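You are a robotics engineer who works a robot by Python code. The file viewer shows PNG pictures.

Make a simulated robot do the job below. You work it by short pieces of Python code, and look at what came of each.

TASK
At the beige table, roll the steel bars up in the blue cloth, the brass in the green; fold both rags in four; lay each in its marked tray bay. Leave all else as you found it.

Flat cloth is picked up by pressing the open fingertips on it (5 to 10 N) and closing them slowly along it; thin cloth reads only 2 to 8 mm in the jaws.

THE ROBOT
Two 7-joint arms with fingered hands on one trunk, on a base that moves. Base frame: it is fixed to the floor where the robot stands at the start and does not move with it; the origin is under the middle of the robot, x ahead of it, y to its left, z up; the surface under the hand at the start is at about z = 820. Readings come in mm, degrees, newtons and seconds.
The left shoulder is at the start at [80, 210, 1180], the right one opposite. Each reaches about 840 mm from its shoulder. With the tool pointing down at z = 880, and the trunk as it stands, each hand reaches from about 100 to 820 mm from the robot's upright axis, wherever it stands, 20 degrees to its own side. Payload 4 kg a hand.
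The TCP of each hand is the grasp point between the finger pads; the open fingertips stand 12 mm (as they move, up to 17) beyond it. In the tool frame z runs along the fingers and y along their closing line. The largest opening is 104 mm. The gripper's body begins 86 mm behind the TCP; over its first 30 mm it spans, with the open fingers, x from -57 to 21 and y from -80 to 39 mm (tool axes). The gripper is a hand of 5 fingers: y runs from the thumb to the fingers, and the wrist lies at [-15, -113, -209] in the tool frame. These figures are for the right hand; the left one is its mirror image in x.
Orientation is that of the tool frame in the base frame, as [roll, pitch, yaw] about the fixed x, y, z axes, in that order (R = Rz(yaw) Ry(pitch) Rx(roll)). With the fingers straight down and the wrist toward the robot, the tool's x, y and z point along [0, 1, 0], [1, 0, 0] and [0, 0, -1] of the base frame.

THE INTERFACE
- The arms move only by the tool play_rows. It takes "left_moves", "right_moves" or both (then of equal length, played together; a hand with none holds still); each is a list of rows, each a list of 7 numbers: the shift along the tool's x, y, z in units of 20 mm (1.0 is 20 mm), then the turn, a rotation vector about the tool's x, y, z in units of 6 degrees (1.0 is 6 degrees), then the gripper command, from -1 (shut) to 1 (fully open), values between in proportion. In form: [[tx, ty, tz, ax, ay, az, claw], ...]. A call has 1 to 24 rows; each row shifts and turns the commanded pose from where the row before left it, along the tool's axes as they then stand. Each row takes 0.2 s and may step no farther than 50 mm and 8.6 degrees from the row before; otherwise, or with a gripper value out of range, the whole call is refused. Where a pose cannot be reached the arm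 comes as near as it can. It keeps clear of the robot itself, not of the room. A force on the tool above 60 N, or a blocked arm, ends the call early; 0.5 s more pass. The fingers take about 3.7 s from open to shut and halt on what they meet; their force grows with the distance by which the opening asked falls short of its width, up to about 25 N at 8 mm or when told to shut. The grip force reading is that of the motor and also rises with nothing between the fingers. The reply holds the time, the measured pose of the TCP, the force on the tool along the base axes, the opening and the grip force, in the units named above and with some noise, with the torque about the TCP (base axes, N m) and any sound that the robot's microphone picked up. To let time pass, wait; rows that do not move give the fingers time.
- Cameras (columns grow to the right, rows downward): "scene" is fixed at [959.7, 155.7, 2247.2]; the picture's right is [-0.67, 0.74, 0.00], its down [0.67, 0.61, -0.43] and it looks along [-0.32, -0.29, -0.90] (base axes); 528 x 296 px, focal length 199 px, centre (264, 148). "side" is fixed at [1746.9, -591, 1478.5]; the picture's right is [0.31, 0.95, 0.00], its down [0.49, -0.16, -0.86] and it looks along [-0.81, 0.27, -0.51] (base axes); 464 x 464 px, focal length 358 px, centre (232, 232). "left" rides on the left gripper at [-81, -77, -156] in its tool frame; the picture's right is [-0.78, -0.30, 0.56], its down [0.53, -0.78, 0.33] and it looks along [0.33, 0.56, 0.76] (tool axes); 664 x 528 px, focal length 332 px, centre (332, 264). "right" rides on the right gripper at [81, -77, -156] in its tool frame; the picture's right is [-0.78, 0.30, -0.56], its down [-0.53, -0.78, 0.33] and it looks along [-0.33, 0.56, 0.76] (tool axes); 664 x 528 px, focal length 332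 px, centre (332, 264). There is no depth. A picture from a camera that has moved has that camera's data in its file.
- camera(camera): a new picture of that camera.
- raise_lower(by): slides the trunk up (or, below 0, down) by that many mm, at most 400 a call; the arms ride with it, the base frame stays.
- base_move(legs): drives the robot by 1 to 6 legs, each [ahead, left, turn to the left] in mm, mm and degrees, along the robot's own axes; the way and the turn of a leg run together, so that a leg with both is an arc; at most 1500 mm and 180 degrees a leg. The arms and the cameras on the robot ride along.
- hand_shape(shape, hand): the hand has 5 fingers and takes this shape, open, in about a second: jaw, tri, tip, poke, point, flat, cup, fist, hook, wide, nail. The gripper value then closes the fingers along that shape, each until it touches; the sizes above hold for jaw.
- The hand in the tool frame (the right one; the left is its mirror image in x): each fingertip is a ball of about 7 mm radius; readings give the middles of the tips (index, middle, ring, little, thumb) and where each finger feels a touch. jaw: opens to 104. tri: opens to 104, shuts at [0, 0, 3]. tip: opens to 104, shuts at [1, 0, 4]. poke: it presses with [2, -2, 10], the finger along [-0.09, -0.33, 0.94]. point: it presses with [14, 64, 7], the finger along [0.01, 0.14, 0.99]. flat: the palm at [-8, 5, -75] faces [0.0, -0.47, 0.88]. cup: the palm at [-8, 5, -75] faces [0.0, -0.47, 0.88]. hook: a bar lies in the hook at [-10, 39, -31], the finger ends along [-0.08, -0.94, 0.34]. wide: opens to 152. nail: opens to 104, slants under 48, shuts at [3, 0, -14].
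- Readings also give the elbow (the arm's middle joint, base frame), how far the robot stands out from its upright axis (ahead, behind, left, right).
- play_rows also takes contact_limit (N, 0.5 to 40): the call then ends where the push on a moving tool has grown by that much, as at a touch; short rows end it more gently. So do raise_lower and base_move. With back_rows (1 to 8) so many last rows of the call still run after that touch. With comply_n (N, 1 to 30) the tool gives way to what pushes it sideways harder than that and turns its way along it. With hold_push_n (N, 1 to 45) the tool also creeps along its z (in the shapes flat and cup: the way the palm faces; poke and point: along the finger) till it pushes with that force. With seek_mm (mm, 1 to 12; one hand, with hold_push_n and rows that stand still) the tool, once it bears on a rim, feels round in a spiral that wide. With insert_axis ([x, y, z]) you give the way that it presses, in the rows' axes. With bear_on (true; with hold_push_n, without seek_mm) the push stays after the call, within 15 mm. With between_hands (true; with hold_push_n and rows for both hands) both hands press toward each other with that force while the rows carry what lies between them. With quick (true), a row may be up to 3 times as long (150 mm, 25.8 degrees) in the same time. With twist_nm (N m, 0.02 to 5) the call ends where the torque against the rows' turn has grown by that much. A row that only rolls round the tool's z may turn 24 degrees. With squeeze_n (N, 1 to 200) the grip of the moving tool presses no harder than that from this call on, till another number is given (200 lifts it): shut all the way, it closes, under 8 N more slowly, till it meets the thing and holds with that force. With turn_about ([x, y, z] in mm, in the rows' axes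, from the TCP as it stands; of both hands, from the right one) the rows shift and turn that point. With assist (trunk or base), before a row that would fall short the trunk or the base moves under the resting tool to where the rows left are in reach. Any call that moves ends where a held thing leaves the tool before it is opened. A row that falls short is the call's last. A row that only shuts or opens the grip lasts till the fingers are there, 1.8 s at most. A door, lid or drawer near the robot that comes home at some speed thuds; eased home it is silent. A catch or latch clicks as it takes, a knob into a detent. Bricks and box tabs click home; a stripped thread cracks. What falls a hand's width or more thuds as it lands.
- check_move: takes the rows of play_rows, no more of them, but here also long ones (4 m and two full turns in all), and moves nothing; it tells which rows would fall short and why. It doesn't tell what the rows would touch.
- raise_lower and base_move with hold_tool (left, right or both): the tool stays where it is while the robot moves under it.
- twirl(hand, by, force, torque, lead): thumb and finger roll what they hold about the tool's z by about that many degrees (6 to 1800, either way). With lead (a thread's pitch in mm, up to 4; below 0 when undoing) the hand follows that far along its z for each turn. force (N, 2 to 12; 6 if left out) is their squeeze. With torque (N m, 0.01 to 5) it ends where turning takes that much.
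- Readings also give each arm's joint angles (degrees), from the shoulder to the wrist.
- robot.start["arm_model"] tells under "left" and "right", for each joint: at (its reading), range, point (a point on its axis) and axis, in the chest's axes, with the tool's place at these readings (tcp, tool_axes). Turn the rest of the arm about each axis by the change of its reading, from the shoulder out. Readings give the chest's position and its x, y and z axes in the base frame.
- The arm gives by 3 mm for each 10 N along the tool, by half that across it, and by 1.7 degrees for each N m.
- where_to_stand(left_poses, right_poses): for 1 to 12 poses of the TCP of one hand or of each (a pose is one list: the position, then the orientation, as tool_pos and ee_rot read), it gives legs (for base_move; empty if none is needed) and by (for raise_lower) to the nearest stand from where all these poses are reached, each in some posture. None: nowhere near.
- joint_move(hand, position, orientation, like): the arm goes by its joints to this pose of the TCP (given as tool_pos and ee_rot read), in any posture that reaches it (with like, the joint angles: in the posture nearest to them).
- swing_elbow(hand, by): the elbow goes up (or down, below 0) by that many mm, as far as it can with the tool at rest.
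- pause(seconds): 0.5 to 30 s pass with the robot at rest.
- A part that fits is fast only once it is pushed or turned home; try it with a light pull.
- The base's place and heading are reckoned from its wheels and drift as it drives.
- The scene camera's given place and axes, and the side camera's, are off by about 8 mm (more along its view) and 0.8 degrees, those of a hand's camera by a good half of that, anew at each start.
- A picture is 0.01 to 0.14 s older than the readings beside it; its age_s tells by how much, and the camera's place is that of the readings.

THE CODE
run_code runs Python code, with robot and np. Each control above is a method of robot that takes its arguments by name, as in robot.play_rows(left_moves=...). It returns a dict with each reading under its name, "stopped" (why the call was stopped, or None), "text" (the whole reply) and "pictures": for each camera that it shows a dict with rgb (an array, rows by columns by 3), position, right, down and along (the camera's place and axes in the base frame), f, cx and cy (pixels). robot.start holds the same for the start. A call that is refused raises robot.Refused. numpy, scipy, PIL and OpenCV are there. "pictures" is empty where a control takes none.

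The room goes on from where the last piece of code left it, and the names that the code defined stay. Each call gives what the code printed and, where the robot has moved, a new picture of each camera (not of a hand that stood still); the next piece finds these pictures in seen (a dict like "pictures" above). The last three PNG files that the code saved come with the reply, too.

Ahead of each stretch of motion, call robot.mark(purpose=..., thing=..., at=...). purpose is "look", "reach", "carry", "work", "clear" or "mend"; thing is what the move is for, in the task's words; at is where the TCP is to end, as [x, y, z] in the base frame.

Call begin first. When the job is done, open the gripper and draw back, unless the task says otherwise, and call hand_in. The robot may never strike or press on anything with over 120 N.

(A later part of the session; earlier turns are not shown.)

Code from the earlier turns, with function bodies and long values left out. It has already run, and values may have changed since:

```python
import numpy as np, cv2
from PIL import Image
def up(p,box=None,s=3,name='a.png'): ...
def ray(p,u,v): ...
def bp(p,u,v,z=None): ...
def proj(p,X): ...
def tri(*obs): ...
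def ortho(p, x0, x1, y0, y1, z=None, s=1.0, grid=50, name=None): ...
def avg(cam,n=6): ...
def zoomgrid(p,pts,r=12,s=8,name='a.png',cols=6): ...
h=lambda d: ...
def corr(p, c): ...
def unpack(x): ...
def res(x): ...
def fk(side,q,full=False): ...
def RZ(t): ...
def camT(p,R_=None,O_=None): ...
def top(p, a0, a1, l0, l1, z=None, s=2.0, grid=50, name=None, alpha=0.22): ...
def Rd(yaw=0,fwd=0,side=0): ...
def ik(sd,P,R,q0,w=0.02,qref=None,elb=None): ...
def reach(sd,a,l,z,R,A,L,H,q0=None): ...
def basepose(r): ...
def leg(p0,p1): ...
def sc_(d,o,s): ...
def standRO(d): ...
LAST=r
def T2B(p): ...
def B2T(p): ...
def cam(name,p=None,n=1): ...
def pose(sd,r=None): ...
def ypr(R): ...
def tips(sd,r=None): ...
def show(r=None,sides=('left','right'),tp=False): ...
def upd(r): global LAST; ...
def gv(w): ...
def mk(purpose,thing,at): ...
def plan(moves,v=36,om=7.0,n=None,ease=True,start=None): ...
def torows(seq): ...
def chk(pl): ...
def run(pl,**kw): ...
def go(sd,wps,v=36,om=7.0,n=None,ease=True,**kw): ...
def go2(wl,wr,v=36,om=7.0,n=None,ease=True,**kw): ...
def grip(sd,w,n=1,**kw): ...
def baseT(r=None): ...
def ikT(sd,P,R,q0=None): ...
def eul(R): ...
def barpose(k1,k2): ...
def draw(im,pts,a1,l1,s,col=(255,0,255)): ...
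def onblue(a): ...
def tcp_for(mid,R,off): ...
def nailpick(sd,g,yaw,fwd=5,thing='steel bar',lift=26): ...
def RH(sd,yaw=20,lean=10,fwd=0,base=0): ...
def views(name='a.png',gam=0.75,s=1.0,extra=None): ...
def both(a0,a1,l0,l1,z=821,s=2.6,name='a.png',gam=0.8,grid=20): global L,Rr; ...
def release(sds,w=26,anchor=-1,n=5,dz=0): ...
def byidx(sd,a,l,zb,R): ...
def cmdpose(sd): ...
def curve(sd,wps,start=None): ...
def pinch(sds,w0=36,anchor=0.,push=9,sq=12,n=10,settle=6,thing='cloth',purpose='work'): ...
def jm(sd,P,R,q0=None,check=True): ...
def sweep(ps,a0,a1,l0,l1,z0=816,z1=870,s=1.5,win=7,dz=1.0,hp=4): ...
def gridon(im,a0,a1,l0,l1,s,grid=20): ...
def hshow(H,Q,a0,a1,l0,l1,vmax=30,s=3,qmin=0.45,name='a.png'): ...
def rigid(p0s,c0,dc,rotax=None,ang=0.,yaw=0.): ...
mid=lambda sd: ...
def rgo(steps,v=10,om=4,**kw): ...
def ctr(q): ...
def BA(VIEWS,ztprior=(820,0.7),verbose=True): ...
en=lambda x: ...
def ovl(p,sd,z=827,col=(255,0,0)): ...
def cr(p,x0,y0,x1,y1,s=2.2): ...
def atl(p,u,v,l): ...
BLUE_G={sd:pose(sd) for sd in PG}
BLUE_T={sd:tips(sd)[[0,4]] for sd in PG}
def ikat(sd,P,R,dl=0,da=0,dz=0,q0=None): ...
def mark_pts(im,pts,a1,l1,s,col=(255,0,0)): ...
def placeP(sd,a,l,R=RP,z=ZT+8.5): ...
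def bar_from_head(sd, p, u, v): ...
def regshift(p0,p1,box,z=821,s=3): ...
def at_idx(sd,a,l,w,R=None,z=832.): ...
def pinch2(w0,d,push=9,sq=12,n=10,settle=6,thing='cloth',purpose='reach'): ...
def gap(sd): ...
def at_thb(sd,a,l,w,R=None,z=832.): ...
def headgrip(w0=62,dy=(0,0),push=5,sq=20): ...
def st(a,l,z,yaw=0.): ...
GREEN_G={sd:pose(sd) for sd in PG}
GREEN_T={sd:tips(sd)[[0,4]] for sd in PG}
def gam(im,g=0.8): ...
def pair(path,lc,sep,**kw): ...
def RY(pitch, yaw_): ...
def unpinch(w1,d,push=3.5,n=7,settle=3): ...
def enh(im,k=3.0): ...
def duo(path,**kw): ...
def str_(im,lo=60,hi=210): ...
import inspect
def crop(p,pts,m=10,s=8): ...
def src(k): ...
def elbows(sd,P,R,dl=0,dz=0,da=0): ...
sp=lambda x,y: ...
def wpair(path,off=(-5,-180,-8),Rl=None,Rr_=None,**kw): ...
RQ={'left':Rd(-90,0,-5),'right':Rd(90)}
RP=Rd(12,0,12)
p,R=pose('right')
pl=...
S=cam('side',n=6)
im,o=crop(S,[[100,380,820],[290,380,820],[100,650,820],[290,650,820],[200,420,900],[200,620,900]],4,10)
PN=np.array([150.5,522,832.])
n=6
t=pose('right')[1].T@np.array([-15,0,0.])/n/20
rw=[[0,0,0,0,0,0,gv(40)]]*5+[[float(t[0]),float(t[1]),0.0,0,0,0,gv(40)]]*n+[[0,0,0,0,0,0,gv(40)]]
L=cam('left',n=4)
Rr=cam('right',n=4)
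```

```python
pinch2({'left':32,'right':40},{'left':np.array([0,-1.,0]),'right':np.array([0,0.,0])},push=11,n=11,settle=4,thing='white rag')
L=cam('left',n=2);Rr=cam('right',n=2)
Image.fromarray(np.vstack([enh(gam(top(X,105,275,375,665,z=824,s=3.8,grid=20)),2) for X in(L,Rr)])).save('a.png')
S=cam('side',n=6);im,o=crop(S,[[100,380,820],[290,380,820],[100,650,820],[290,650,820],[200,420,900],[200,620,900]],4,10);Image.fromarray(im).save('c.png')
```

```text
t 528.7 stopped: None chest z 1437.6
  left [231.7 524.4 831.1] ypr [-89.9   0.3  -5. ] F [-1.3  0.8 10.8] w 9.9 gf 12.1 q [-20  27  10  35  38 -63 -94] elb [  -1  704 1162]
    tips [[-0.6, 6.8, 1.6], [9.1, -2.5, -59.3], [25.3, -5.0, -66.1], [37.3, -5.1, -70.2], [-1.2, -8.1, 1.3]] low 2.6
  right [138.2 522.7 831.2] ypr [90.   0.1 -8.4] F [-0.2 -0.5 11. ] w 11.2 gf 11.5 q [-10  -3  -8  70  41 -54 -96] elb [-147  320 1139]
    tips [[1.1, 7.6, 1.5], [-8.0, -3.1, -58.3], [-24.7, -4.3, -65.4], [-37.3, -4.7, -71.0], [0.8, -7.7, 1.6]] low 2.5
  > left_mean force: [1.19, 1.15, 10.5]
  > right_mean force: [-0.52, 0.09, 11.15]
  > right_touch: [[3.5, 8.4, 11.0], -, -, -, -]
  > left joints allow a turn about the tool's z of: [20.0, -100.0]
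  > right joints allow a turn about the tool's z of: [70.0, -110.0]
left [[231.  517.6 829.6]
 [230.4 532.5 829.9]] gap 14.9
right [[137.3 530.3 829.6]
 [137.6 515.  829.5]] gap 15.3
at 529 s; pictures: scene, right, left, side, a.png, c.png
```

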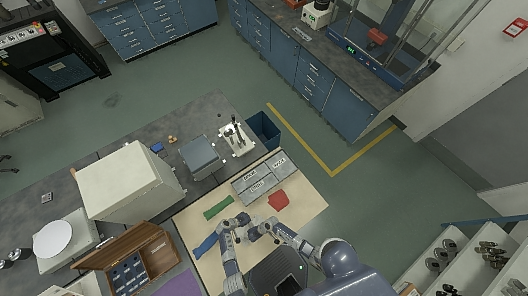

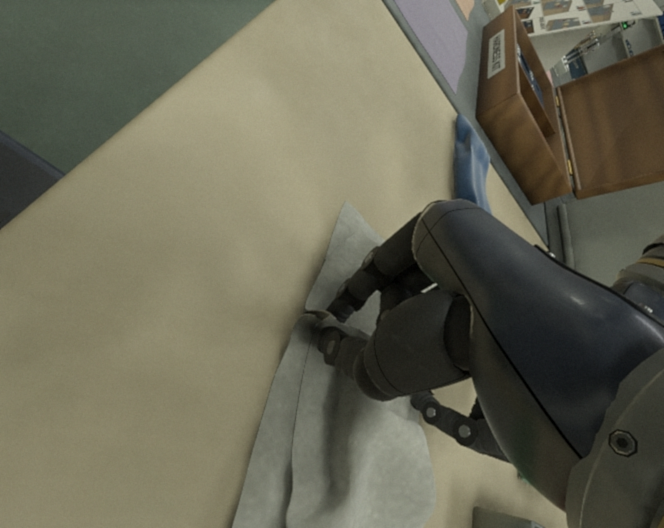

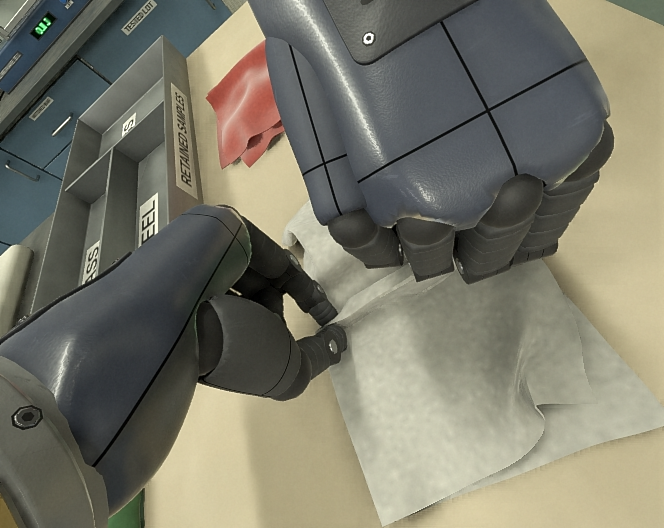

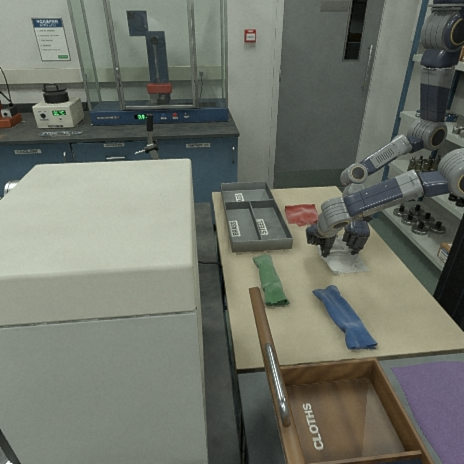

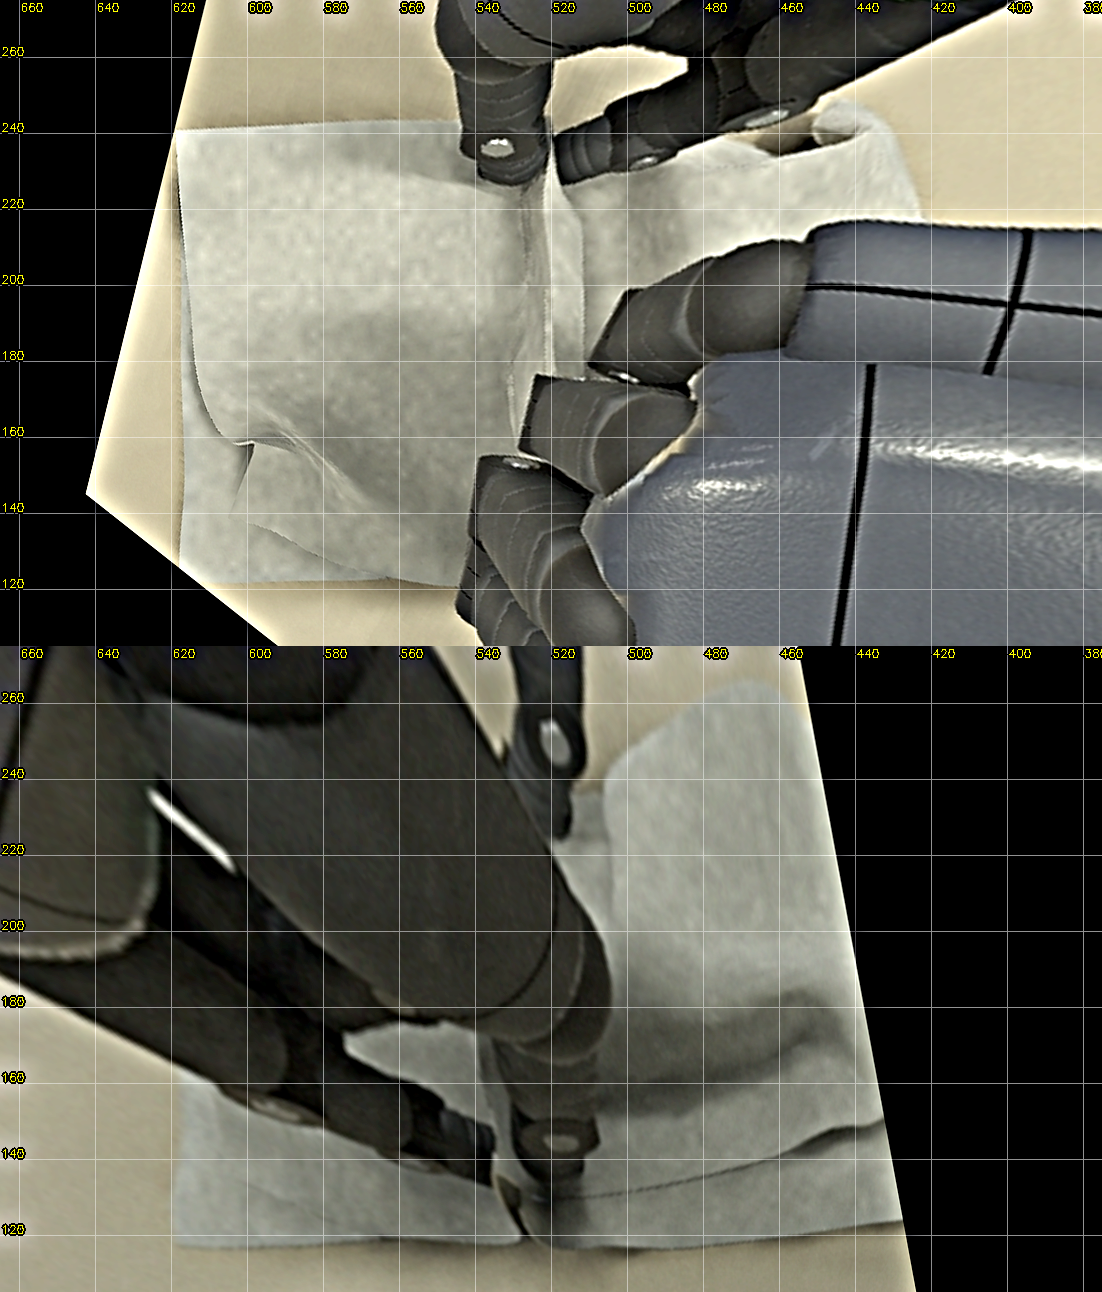

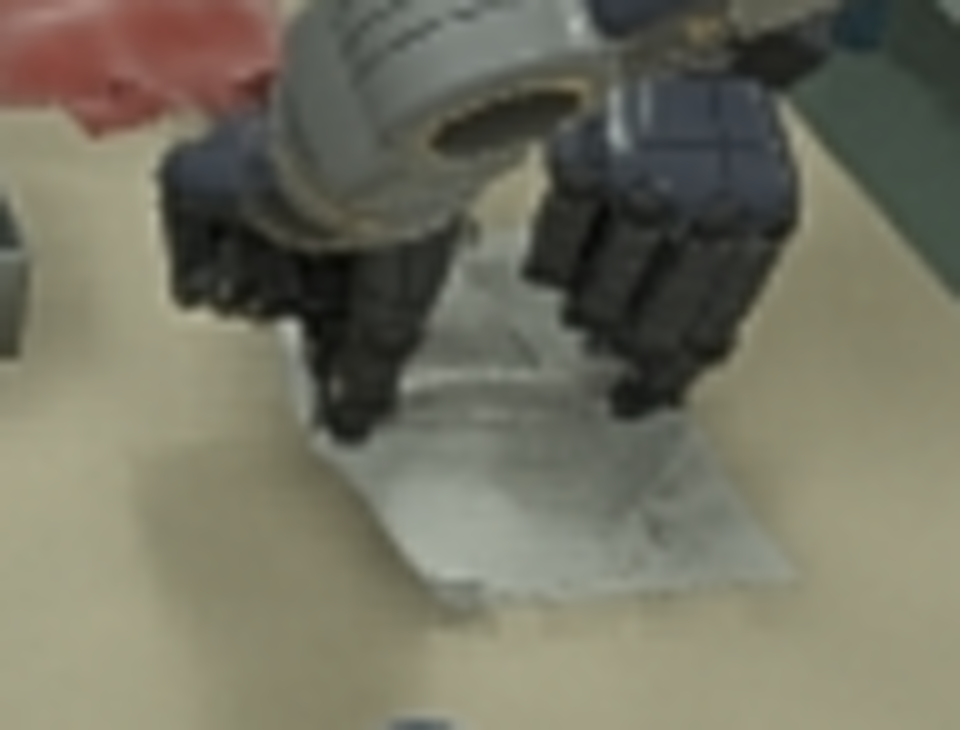

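```python
def duo2(path,sep=92,**kw):
    return go2([([a+sep,l+1.5,z],RQ['left']) for a,l,z in path],[([a,l,z],RQ['right']) for a,l,z in path],**kw)
mk('work','white rag',[245,620,843])
duo2([(139,523,846),(141,522,900),(148,516,962)],v=15);show();print(gap('left'),gap('right'))
S=cam('side',n=6);L=cam('left',n=3);Rr=cam('right',n=3)
im,o=crop(S,[[100,430,820],[290,430,820],[100,600,820],[290,600,820],[200,520,990]],4,11);Image.fromarray(im).save('c.png');print(o)
```

```text
t 531.5 stopped: None chest z 1437.5
  left [239.2 517.3 960.7] ypr [-90.   -0.2  -4.9] F [-0.4  0.   2.1] w 9.6 gf 12.5 q [-22  23   7  66  34 -84 -75] elb [ -20  709 1154]
  right [147.8 515.5 960.9] ypr [89.9 -0.1 -7.5] F [ 1.7  0.3 -1. ] w 10.6 gf 5.7 q [-10  -4  -6  96  34 -76 -80] elb [-154  320 1140]
  > left joints allow a turn about the tool's z of: [70.0, -100.0]
  > right joints allow a turn about the tool's z of: [90.0, -110.0]
15.1 16.0
(np.int64(294), np.int64(202))
at 532 s; pictures: scene, right, left, side, c.png
```

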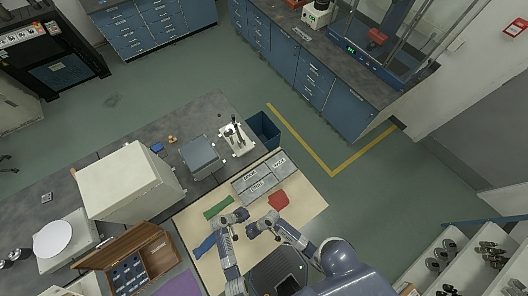

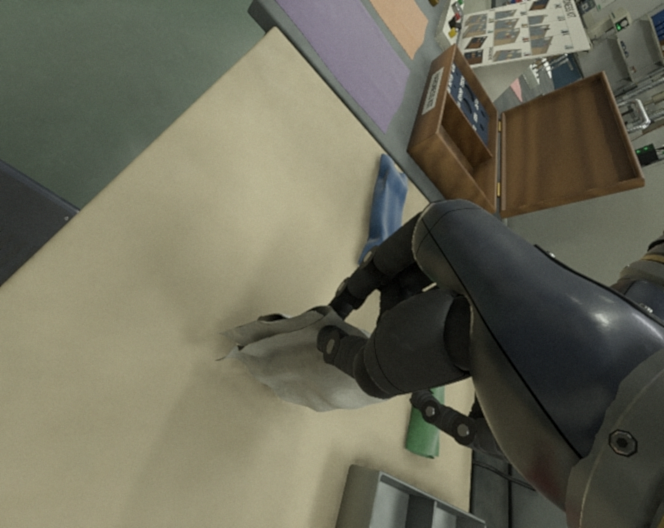

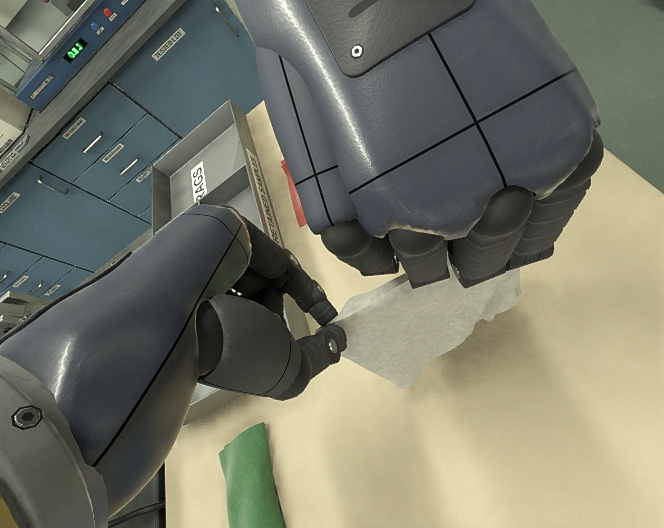

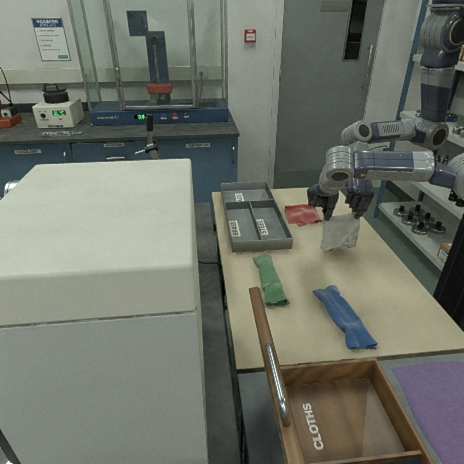

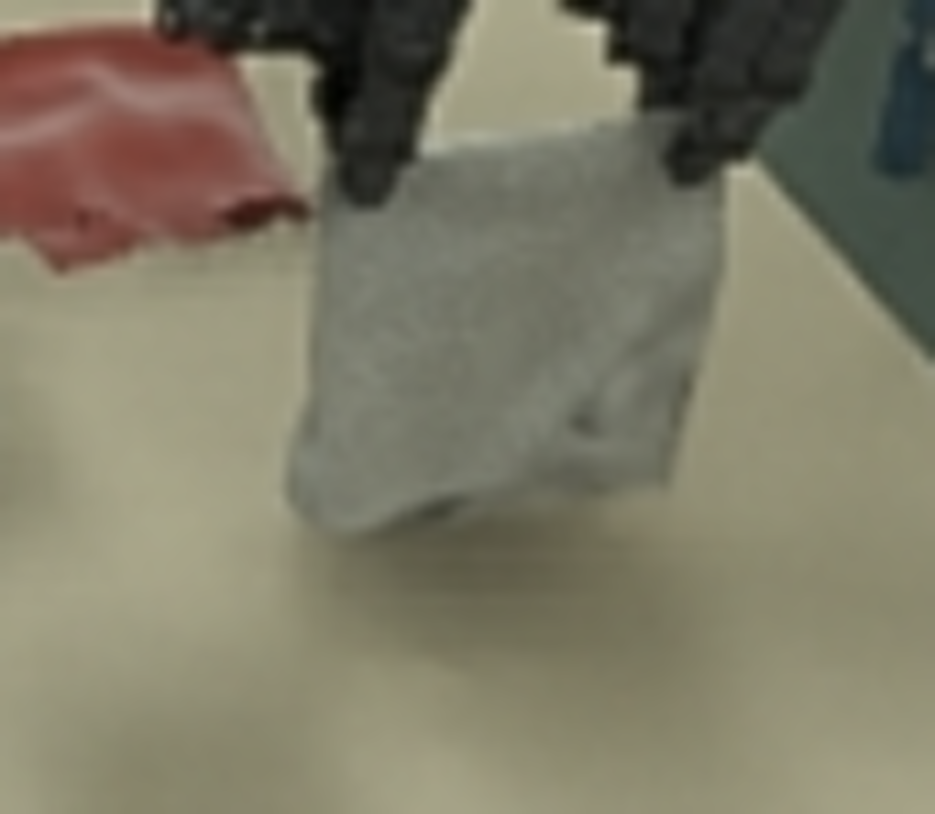

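```python
mk('work','white rag',[236,622,843])
duo2([(146,500,948),(144,508,932),(144,537,914),(144,574,886),(144,605,858),(144,621,843)],v=14);show();print(gap('left'),gap('right'))
S=cam('side',n=6);L=cam('left',n=3);Rr=cam('right',n=3)
im,o=crop(S,[[100,470,820],[290,470,820],[100,660,820],[290,660,820],[200,520,880]],4,11);Image.fromarray(im).save('c.png');print(o)
Image.fromarray(np.hstack([enh(gam(top(X,100,280,480,660,z=826,s=3.8,grid=20)),2) for X in(L,Rr)])).save('a.png')
```

```text
t 535.9 stopped: None chest z 1437.5
  left [235.9 622.8 842.7] ypr [-90.    0.1  -5.2] F [ 0.6 -0.4  0.2] w 9.6 gf 12.5 q [  -8   23   11   43   34  -75 -102] elb [ -14  733 1154]
  right [144.2 621.4 842.5] ypr [89.9 -0.1 -8.2] F [ 3.3 -0.9 -0.4] w 10.6 gf 5.6 q [-21   6 -18  64  36 -45 -74] elb [ -99  329 1137]
  > left joints allow a turn about the tool's z of: [40.0, -100.0]
  > right joints allow a turn about the tool's z of: [30.0, -100.0]
15.1 16.0
(np.int64(297), np.int64(234))
at 536 s; pictures: scene, right, left, side, c.png, a.png
```

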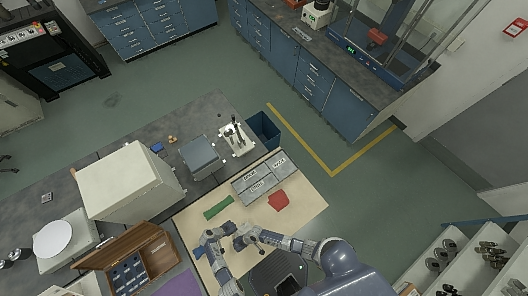

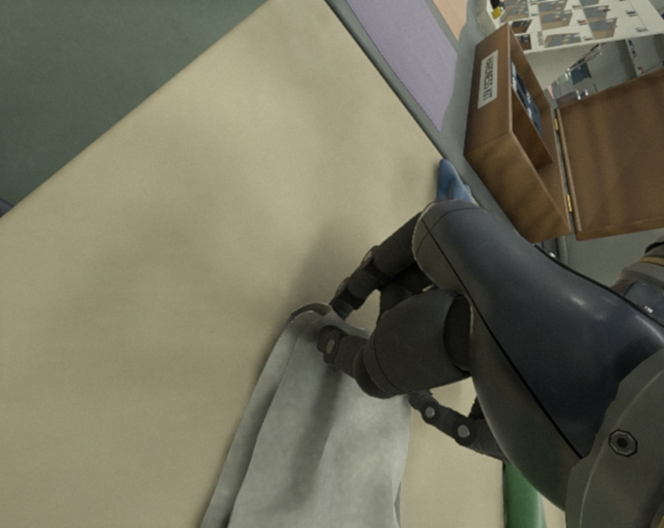

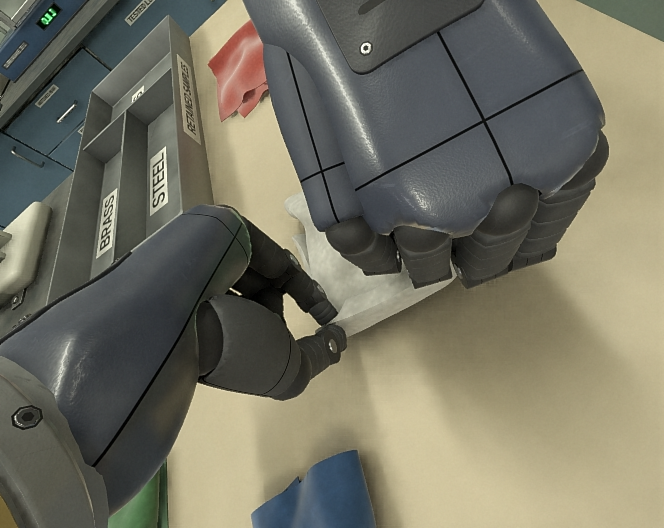

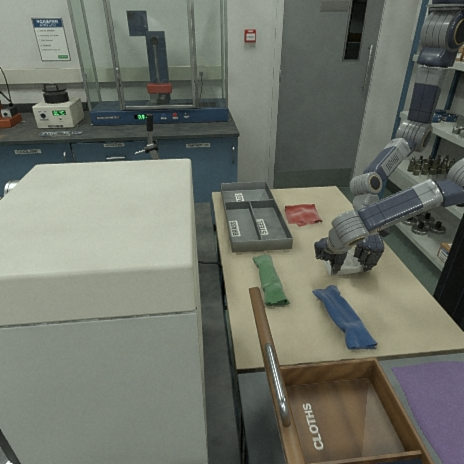

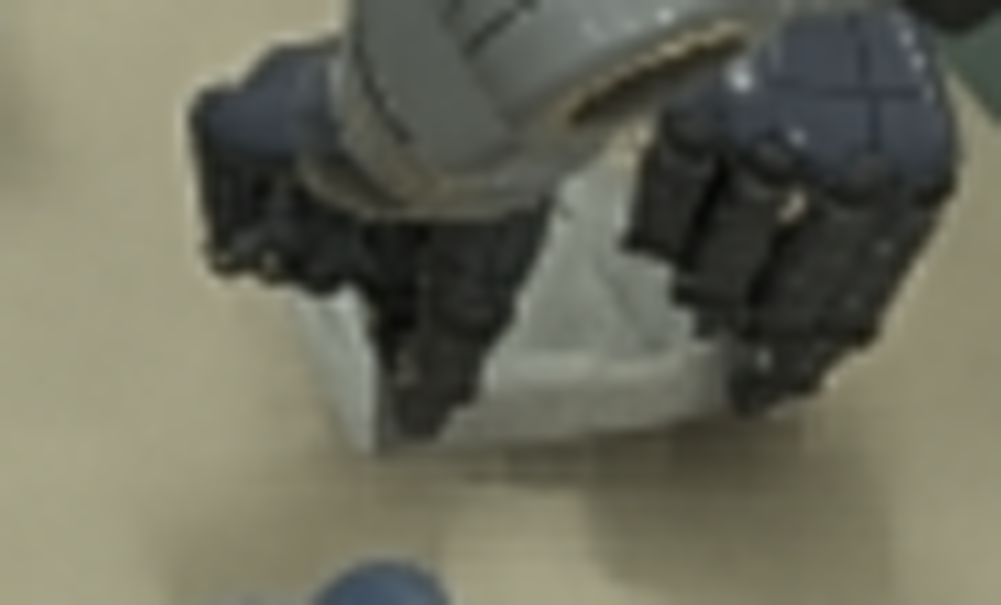

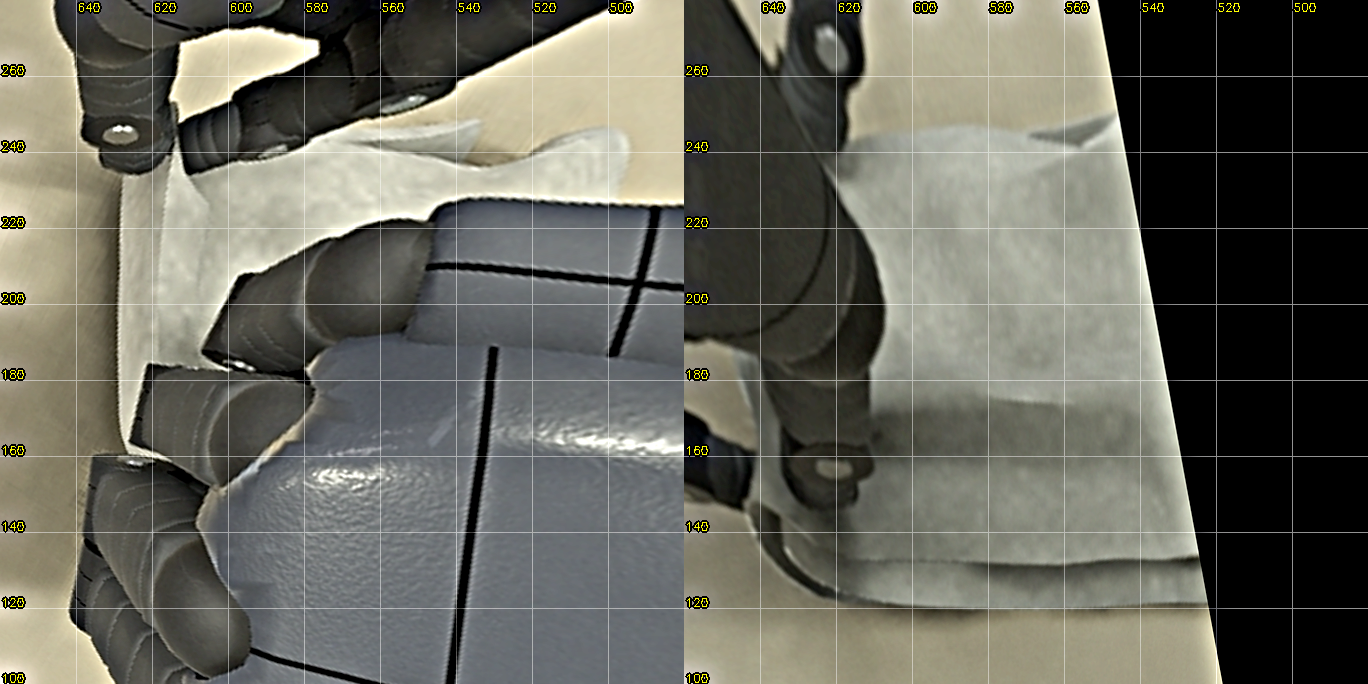

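```python
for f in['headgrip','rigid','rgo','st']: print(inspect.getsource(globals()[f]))
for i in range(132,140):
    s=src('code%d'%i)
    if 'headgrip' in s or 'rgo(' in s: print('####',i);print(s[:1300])
print({k:(v[0].round(1),ypr(v[1]).round(1)) for k,v in GREEN_G.items()},GREEN_T)
print({k:(v[0].round(1),ypr(v[1]).round(1)) for k,v in BLUE_G.items()},BLUE_T)
RG={sd:RH(sd,3,21) for sd in('left','right')}
for dl in(0,-30):
 for dz in(-200,-260):
  print('dl',dl,'chest',1437+dz)
  for nm,a,l,z in[('green',428,628,832),('brass',470,326,836),('brass hi',470,326,925),('blue',272,791,832),('steel',372,326,836),('steel hi',330,326,930)]:
    print('  ',nm,ikat('left',[a,l+58.5,z],RG['left'],dl=dl,dz=dz),ikat('right',[a,l-58.5,z],RG['right'],dl=dl,dz=dz))
```

```text
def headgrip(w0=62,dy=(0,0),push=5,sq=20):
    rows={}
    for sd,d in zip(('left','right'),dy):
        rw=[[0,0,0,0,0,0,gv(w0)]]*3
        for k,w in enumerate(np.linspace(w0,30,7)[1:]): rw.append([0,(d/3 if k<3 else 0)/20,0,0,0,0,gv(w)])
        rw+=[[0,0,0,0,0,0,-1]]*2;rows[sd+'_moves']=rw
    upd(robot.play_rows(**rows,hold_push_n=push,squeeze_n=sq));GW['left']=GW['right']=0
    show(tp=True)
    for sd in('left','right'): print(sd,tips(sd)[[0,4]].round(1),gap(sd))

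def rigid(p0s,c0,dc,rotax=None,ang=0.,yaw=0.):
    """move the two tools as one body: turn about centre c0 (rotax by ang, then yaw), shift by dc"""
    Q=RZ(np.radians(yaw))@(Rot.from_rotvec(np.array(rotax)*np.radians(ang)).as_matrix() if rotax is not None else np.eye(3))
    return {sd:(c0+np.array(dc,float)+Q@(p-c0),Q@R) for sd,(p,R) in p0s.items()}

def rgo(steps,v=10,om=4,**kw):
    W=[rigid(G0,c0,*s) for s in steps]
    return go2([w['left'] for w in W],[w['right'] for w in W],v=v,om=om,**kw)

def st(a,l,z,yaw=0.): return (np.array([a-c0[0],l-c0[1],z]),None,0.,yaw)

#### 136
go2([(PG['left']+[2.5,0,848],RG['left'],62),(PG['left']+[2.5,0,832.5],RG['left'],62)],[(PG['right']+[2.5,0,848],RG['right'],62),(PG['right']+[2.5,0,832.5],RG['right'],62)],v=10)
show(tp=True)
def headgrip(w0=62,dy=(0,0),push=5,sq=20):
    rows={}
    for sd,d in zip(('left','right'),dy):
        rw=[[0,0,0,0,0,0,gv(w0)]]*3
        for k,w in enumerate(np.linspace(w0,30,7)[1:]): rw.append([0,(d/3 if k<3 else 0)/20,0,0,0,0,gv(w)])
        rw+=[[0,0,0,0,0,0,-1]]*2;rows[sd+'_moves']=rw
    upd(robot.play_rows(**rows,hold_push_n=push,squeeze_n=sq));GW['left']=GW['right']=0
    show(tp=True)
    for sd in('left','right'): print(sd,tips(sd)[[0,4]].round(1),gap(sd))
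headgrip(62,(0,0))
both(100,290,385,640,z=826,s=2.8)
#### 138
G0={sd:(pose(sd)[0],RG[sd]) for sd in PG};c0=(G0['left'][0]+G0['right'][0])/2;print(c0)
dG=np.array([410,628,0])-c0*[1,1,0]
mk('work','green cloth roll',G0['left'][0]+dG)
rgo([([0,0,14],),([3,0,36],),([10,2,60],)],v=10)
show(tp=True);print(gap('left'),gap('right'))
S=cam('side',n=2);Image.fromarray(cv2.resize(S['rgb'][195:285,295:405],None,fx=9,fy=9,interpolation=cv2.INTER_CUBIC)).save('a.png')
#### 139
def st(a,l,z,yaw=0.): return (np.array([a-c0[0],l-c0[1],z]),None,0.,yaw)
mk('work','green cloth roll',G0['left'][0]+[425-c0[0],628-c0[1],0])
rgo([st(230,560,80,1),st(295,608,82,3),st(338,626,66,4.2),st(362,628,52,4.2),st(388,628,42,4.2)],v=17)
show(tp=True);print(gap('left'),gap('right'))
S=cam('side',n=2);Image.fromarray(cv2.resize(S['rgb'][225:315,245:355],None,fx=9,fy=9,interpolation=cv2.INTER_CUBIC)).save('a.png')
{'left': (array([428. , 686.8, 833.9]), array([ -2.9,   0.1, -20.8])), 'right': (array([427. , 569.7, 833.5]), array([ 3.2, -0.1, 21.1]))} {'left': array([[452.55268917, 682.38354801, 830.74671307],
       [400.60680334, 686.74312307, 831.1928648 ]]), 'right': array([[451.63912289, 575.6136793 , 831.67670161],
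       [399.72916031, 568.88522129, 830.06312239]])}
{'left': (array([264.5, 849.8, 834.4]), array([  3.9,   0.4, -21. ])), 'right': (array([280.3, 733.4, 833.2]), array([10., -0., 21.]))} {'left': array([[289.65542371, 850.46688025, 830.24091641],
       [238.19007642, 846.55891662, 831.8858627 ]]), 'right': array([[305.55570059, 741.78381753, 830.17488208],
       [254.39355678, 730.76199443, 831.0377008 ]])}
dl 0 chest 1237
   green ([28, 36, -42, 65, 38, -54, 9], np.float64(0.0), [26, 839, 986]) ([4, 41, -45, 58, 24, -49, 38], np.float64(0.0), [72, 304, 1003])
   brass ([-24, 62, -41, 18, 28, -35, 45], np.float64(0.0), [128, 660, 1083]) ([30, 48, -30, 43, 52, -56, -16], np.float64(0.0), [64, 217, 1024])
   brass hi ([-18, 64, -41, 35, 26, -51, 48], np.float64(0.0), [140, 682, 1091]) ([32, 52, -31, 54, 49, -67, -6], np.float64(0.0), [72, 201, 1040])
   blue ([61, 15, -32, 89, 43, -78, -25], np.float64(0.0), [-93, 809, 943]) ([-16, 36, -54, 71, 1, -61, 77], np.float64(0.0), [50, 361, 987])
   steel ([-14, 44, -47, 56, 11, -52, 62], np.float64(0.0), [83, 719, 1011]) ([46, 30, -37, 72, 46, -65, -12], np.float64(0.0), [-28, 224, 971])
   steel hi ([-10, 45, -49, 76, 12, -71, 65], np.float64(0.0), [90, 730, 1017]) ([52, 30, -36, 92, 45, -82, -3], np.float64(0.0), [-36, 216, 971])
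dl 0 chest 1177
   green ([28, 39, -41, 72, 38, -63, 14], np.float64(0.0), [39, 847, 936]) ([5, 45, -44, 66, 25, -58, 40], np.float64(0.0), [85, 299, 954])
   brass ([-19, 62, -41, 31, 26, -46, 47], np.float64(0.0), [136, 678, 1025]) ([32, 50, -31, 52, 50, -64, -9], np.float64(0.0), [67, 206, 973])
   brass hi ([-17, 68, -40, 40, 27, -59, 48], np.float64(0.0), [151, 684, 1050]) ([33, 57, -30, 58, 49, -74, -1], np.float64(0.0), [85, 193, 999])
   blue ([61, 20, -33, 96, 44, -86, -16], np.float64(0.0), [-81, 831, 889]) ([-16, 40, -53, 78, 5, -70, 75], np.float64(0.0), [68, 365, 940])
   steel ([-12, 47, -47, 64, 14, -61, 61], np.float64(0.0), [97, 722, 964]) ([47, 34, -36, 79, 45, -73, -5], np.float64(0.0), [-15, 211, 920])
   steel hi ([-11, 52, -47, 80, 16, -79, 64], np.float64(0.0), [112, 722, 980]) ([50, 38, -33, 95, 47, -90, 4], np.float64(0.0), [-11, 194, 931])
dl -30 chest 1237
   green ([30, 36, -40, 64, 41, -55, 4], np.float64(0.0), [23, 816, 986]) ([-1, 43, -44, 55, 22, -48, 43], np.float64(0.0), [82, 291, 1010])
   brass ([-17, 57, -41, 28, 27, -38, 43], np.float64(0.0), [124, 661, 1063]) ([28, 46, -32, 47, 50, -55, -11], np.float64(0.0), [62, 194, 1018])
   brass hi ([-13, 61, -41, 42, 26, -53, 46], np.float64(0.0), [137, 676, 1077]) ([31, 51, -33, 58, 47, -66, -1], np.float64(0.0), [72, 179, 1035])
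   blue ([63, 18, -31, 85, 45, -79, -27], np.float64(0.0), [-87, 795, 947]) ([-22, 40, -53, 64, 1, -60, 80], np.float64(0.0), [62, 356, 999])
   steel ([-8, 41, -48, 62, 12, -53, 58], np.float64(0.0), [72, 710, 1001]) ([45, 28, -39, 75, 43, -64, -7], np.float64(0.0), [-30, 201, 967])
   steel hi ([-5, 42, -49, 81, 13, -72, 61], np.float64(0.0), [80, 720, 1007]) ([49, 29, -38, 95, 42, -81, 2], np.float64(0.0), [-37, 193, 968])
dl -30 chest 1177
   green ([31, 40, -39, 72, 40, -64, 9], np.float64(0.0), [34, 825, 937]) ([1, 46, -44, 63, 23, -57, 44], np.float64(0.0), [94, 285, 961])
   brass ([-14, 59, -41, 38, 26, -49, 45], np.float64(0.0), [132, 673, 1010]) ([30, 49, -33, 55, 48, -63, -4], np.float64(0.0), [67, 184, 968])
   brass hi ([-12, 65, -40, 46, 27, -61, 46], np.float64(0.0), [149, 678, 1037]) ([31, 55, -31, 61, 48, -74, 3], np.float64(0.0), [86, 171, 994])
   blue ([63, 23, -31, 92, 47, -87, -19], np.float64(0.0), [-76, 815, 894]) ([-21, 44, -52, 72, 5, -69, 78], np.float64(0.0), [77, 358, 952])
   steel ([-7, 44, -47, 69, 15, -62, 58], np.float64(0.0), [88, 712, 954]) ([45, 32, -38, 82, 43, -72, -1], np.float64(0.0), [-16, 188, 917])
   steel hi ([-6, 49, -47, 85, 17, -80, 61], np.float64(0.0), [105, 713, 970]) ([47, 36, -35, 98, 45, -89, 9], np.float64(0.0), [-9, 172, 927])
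at 536 s; pictures: none, as the robot has not moved
```

```python
mk('clear','white rag',[215,700,905])
grip(['left','right'],28,n=2)
go2([([236,624,868],RQ['left'],32),([232,664,896],Rd(-62,0,-8),44),([205,700,908],RH('left',22,14),54)],
    [([144,621,868],RQ['right'],32),([148,575,896],Rd(62,0,0),44),([182,520,908],RH('right',22,14),54)],v=24,om=7.5)
show()
L=cam('left',n=6);Rr=cam('right',n=6);C=cam('scene',n=4);WQ=(L,Rr)
Image.fromarray(np.hstack([enh(gam(top(X,100,280,480,660,z=828,s=3.8,grid=20)),2) for X in(L,Rr)])).save('a.png')
S=cam('side',n=6);im,o=crop(S,[[100,470,820],[290,470,820],[100,660,820],[290,660,820],[200,520,880]],4,11);Image.fromarray(im).save('c.png')
H,Q=sweep([L,Rr],100,280,480,660,z0=816,z1=865,win=6,hp=2)
hshow(H,Q,100,280,480,660,vmax=35,s=4.5,qmin=0.35,name='b.png');
```

```text
t 540.2 stopped: None chest z 1437.5
  left [205.2 700.6 908.1] ypr [-22.1   0.2 -14.1] F [ 0.4 -1.1  0.6] w 53.1 gf 0.1 q [ -6  -8  16  87  38 -57 -42] elb [-171  751 1143]
  right [182.6 520.5 908.1] ypr [22. -0. 14.] F [0.9 1.3 1.5] w 53.1 gf 0.1 q [ -8 -10 -11  88  16 -43  -7] elb [-181  315 1145]
  > left joints allow a turn about the tool's z of: [150.0, -200.0]
  > right joints allow a turn about the tool's z of: [170.0, -180.0]
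at 540 s; pictures: scene, right, left, side, a.png, c.png, b.png
```

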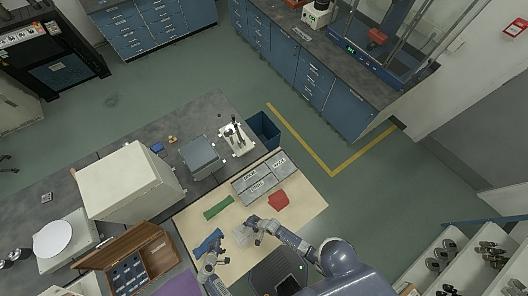

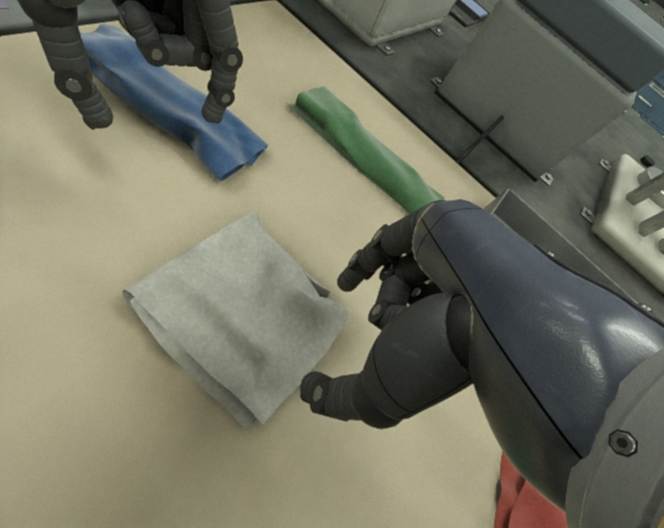

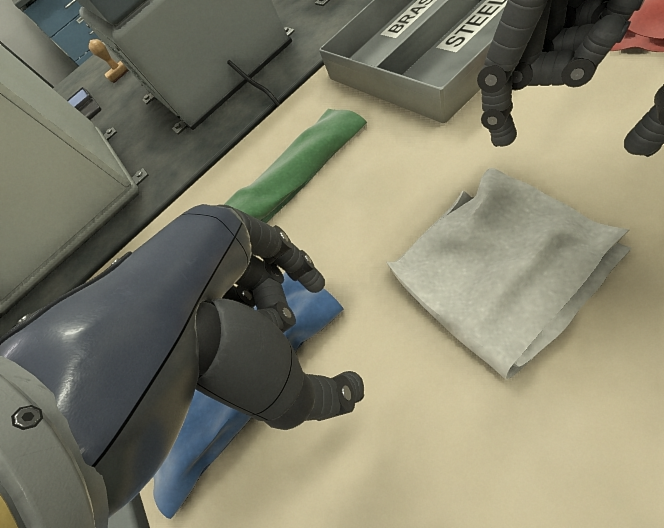

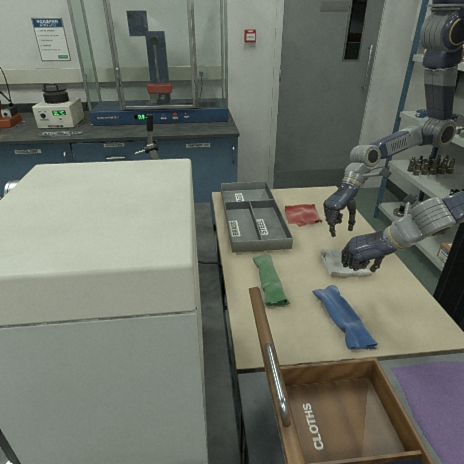

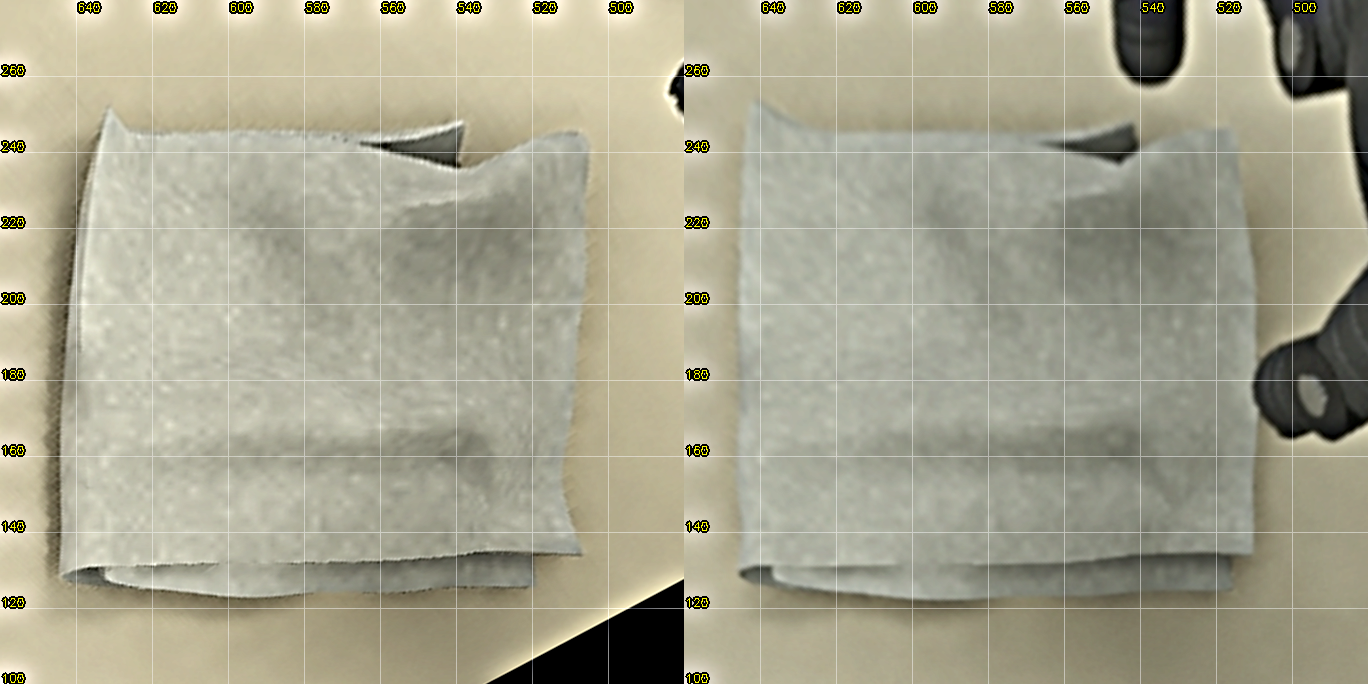

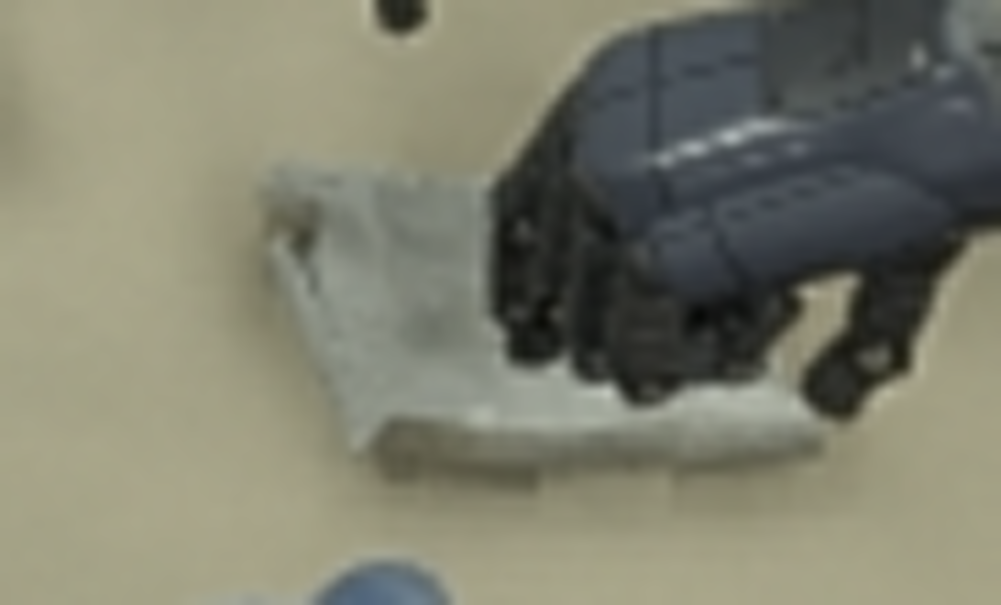

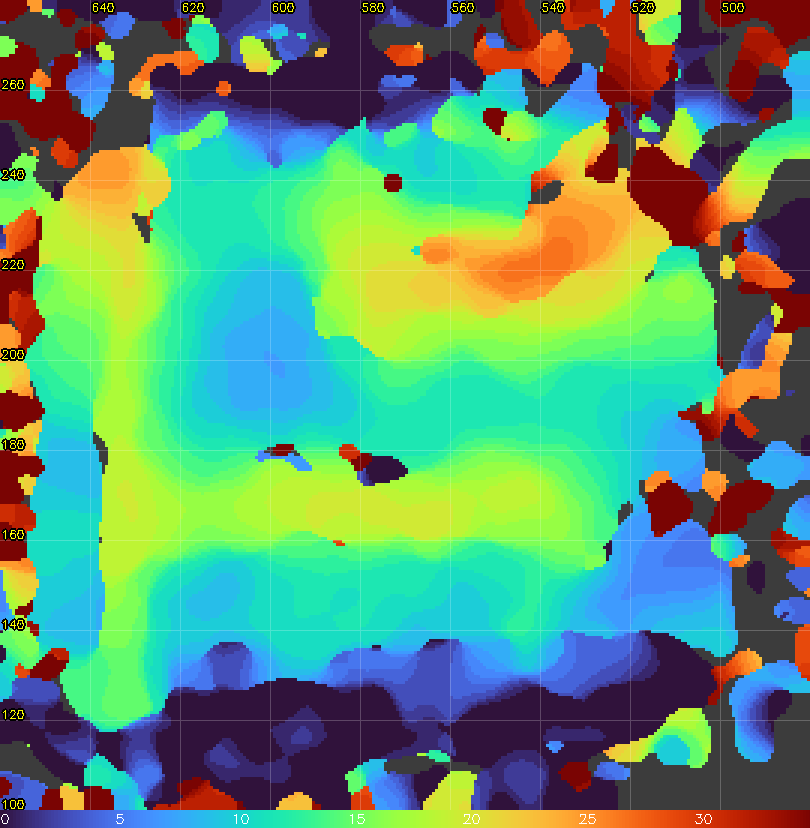

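```python
Image.fromarray(np.hstack([enh(gam(top(X,370,490,490,760,z=830,s=2.6,grid=20)),1.5) for X in(L,Rr)])).save('b.png')
mk('reach','green cloth roll',[427,686.5,832.5])
upd(robot.raise_lower(by=-232,hold_tool='both'));show()
RG={sd:RH(sd,3,21) for sd in('left','right')}
PG={'left':np.array([427,686.5,0]),'right':np.array([426.5,569.5,0])}
pl=plan({'left':[([330,694,905],RH('left',10,19),64),(PG['left']+[-4,0,878],RG['left'],66)],'right':[([320,552,905],RH('right',10,19),64),(PG['right']+[-4,0,878],RG['right'],66)]},v=32,om=6)
t=chk(pl)
if 'every row' in t and not LAST['stopped']:
    run(pl);show(tp=True)
    L=cam('left',n=5);Rr=cam('right',n=5)
    Image.fromarray(np.vstack([enh(gam(top(X,370,490,490,760,z=830,s=4.5,grid=10)),1.5) for X in(L,Rr)])).save('a.png')
```

```text
t 544.1 stopped: None chest z 1204.8
  left [205.7 700.2 907.9] ypr [-22.1   0.2 -14. ] F [-0.4 -1.2  1.7] w 53.1 gf 0.0 q [  -6    8   21  121   29 -102  -19] elb [-90 740 905]
  right [182.7 519.6 908.6] ypr [22.1  0.1 14. ] F [ 1.5 -1.1 -0.6] w 53.1 gf 0.0 q [ -9   6 -14 124  12 -91  10] elb [-102  326  904]
check(10 rows): every row is in reach
left fingertips at the last pose, as now bent (base frame): [[1075.0, -263.0, 874.0], [1110.0, -233.0, 920.0], [1129.0, -235.0, 921.0], [1142.0, -238.0, 923.0], [1093.0, -197.0, 875.0]]
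right fingertips at the last pose, as now bent (base frame): [[967.0, -241.0, 873.0], [946.0, -200.0, 918.0], [929.0, -193.0, 919.0], [916.0, -190.0, 921.0], [976.0, -172.0, 874.0]]
t 546.9 stopped: None chest z 1205.0
  left [422.2 686.7 877.5] ypr [ -3.2  -0.1 -20.9] F [-0.4 -2.2  0.2] w 66.2 gf 0.0 q [ -7  35  18  77  15 -77  -6] elb [ 42 724 948]
    tips [[-0.1, 40.5, 4.9], [8.1, -4.3, -47.9], [25.8, -7.4, -55.8], [36.6, -8.5, -62.3], [0.2, -41.3, 2.4]] low 45.9
  right [422.2 570.1 876.8] ypr [ 3.2 -0.3 21. ] F [-0.   0.1 -0.6] w 67.5 gf 0.1 q [-13  38 -10  70  11 -66  26] elb [ 55 365 958]
    tips [[-0.1, 39.5, 4.0], [-9.0, -3.1, -48.3], [-24.9, -7.6, -55.1], [-37.3, -7.5, -62.0], [0.1, -41.2, 3.1]] low 45.8
  > left joints allow a turn about the tool's z of: [90.0, -120.0]
  > right joints allow a turn about the tool's z of: [90.0, -90.0]
at 547 s; pictures: scene, right, left, side, b.png, a.png
```

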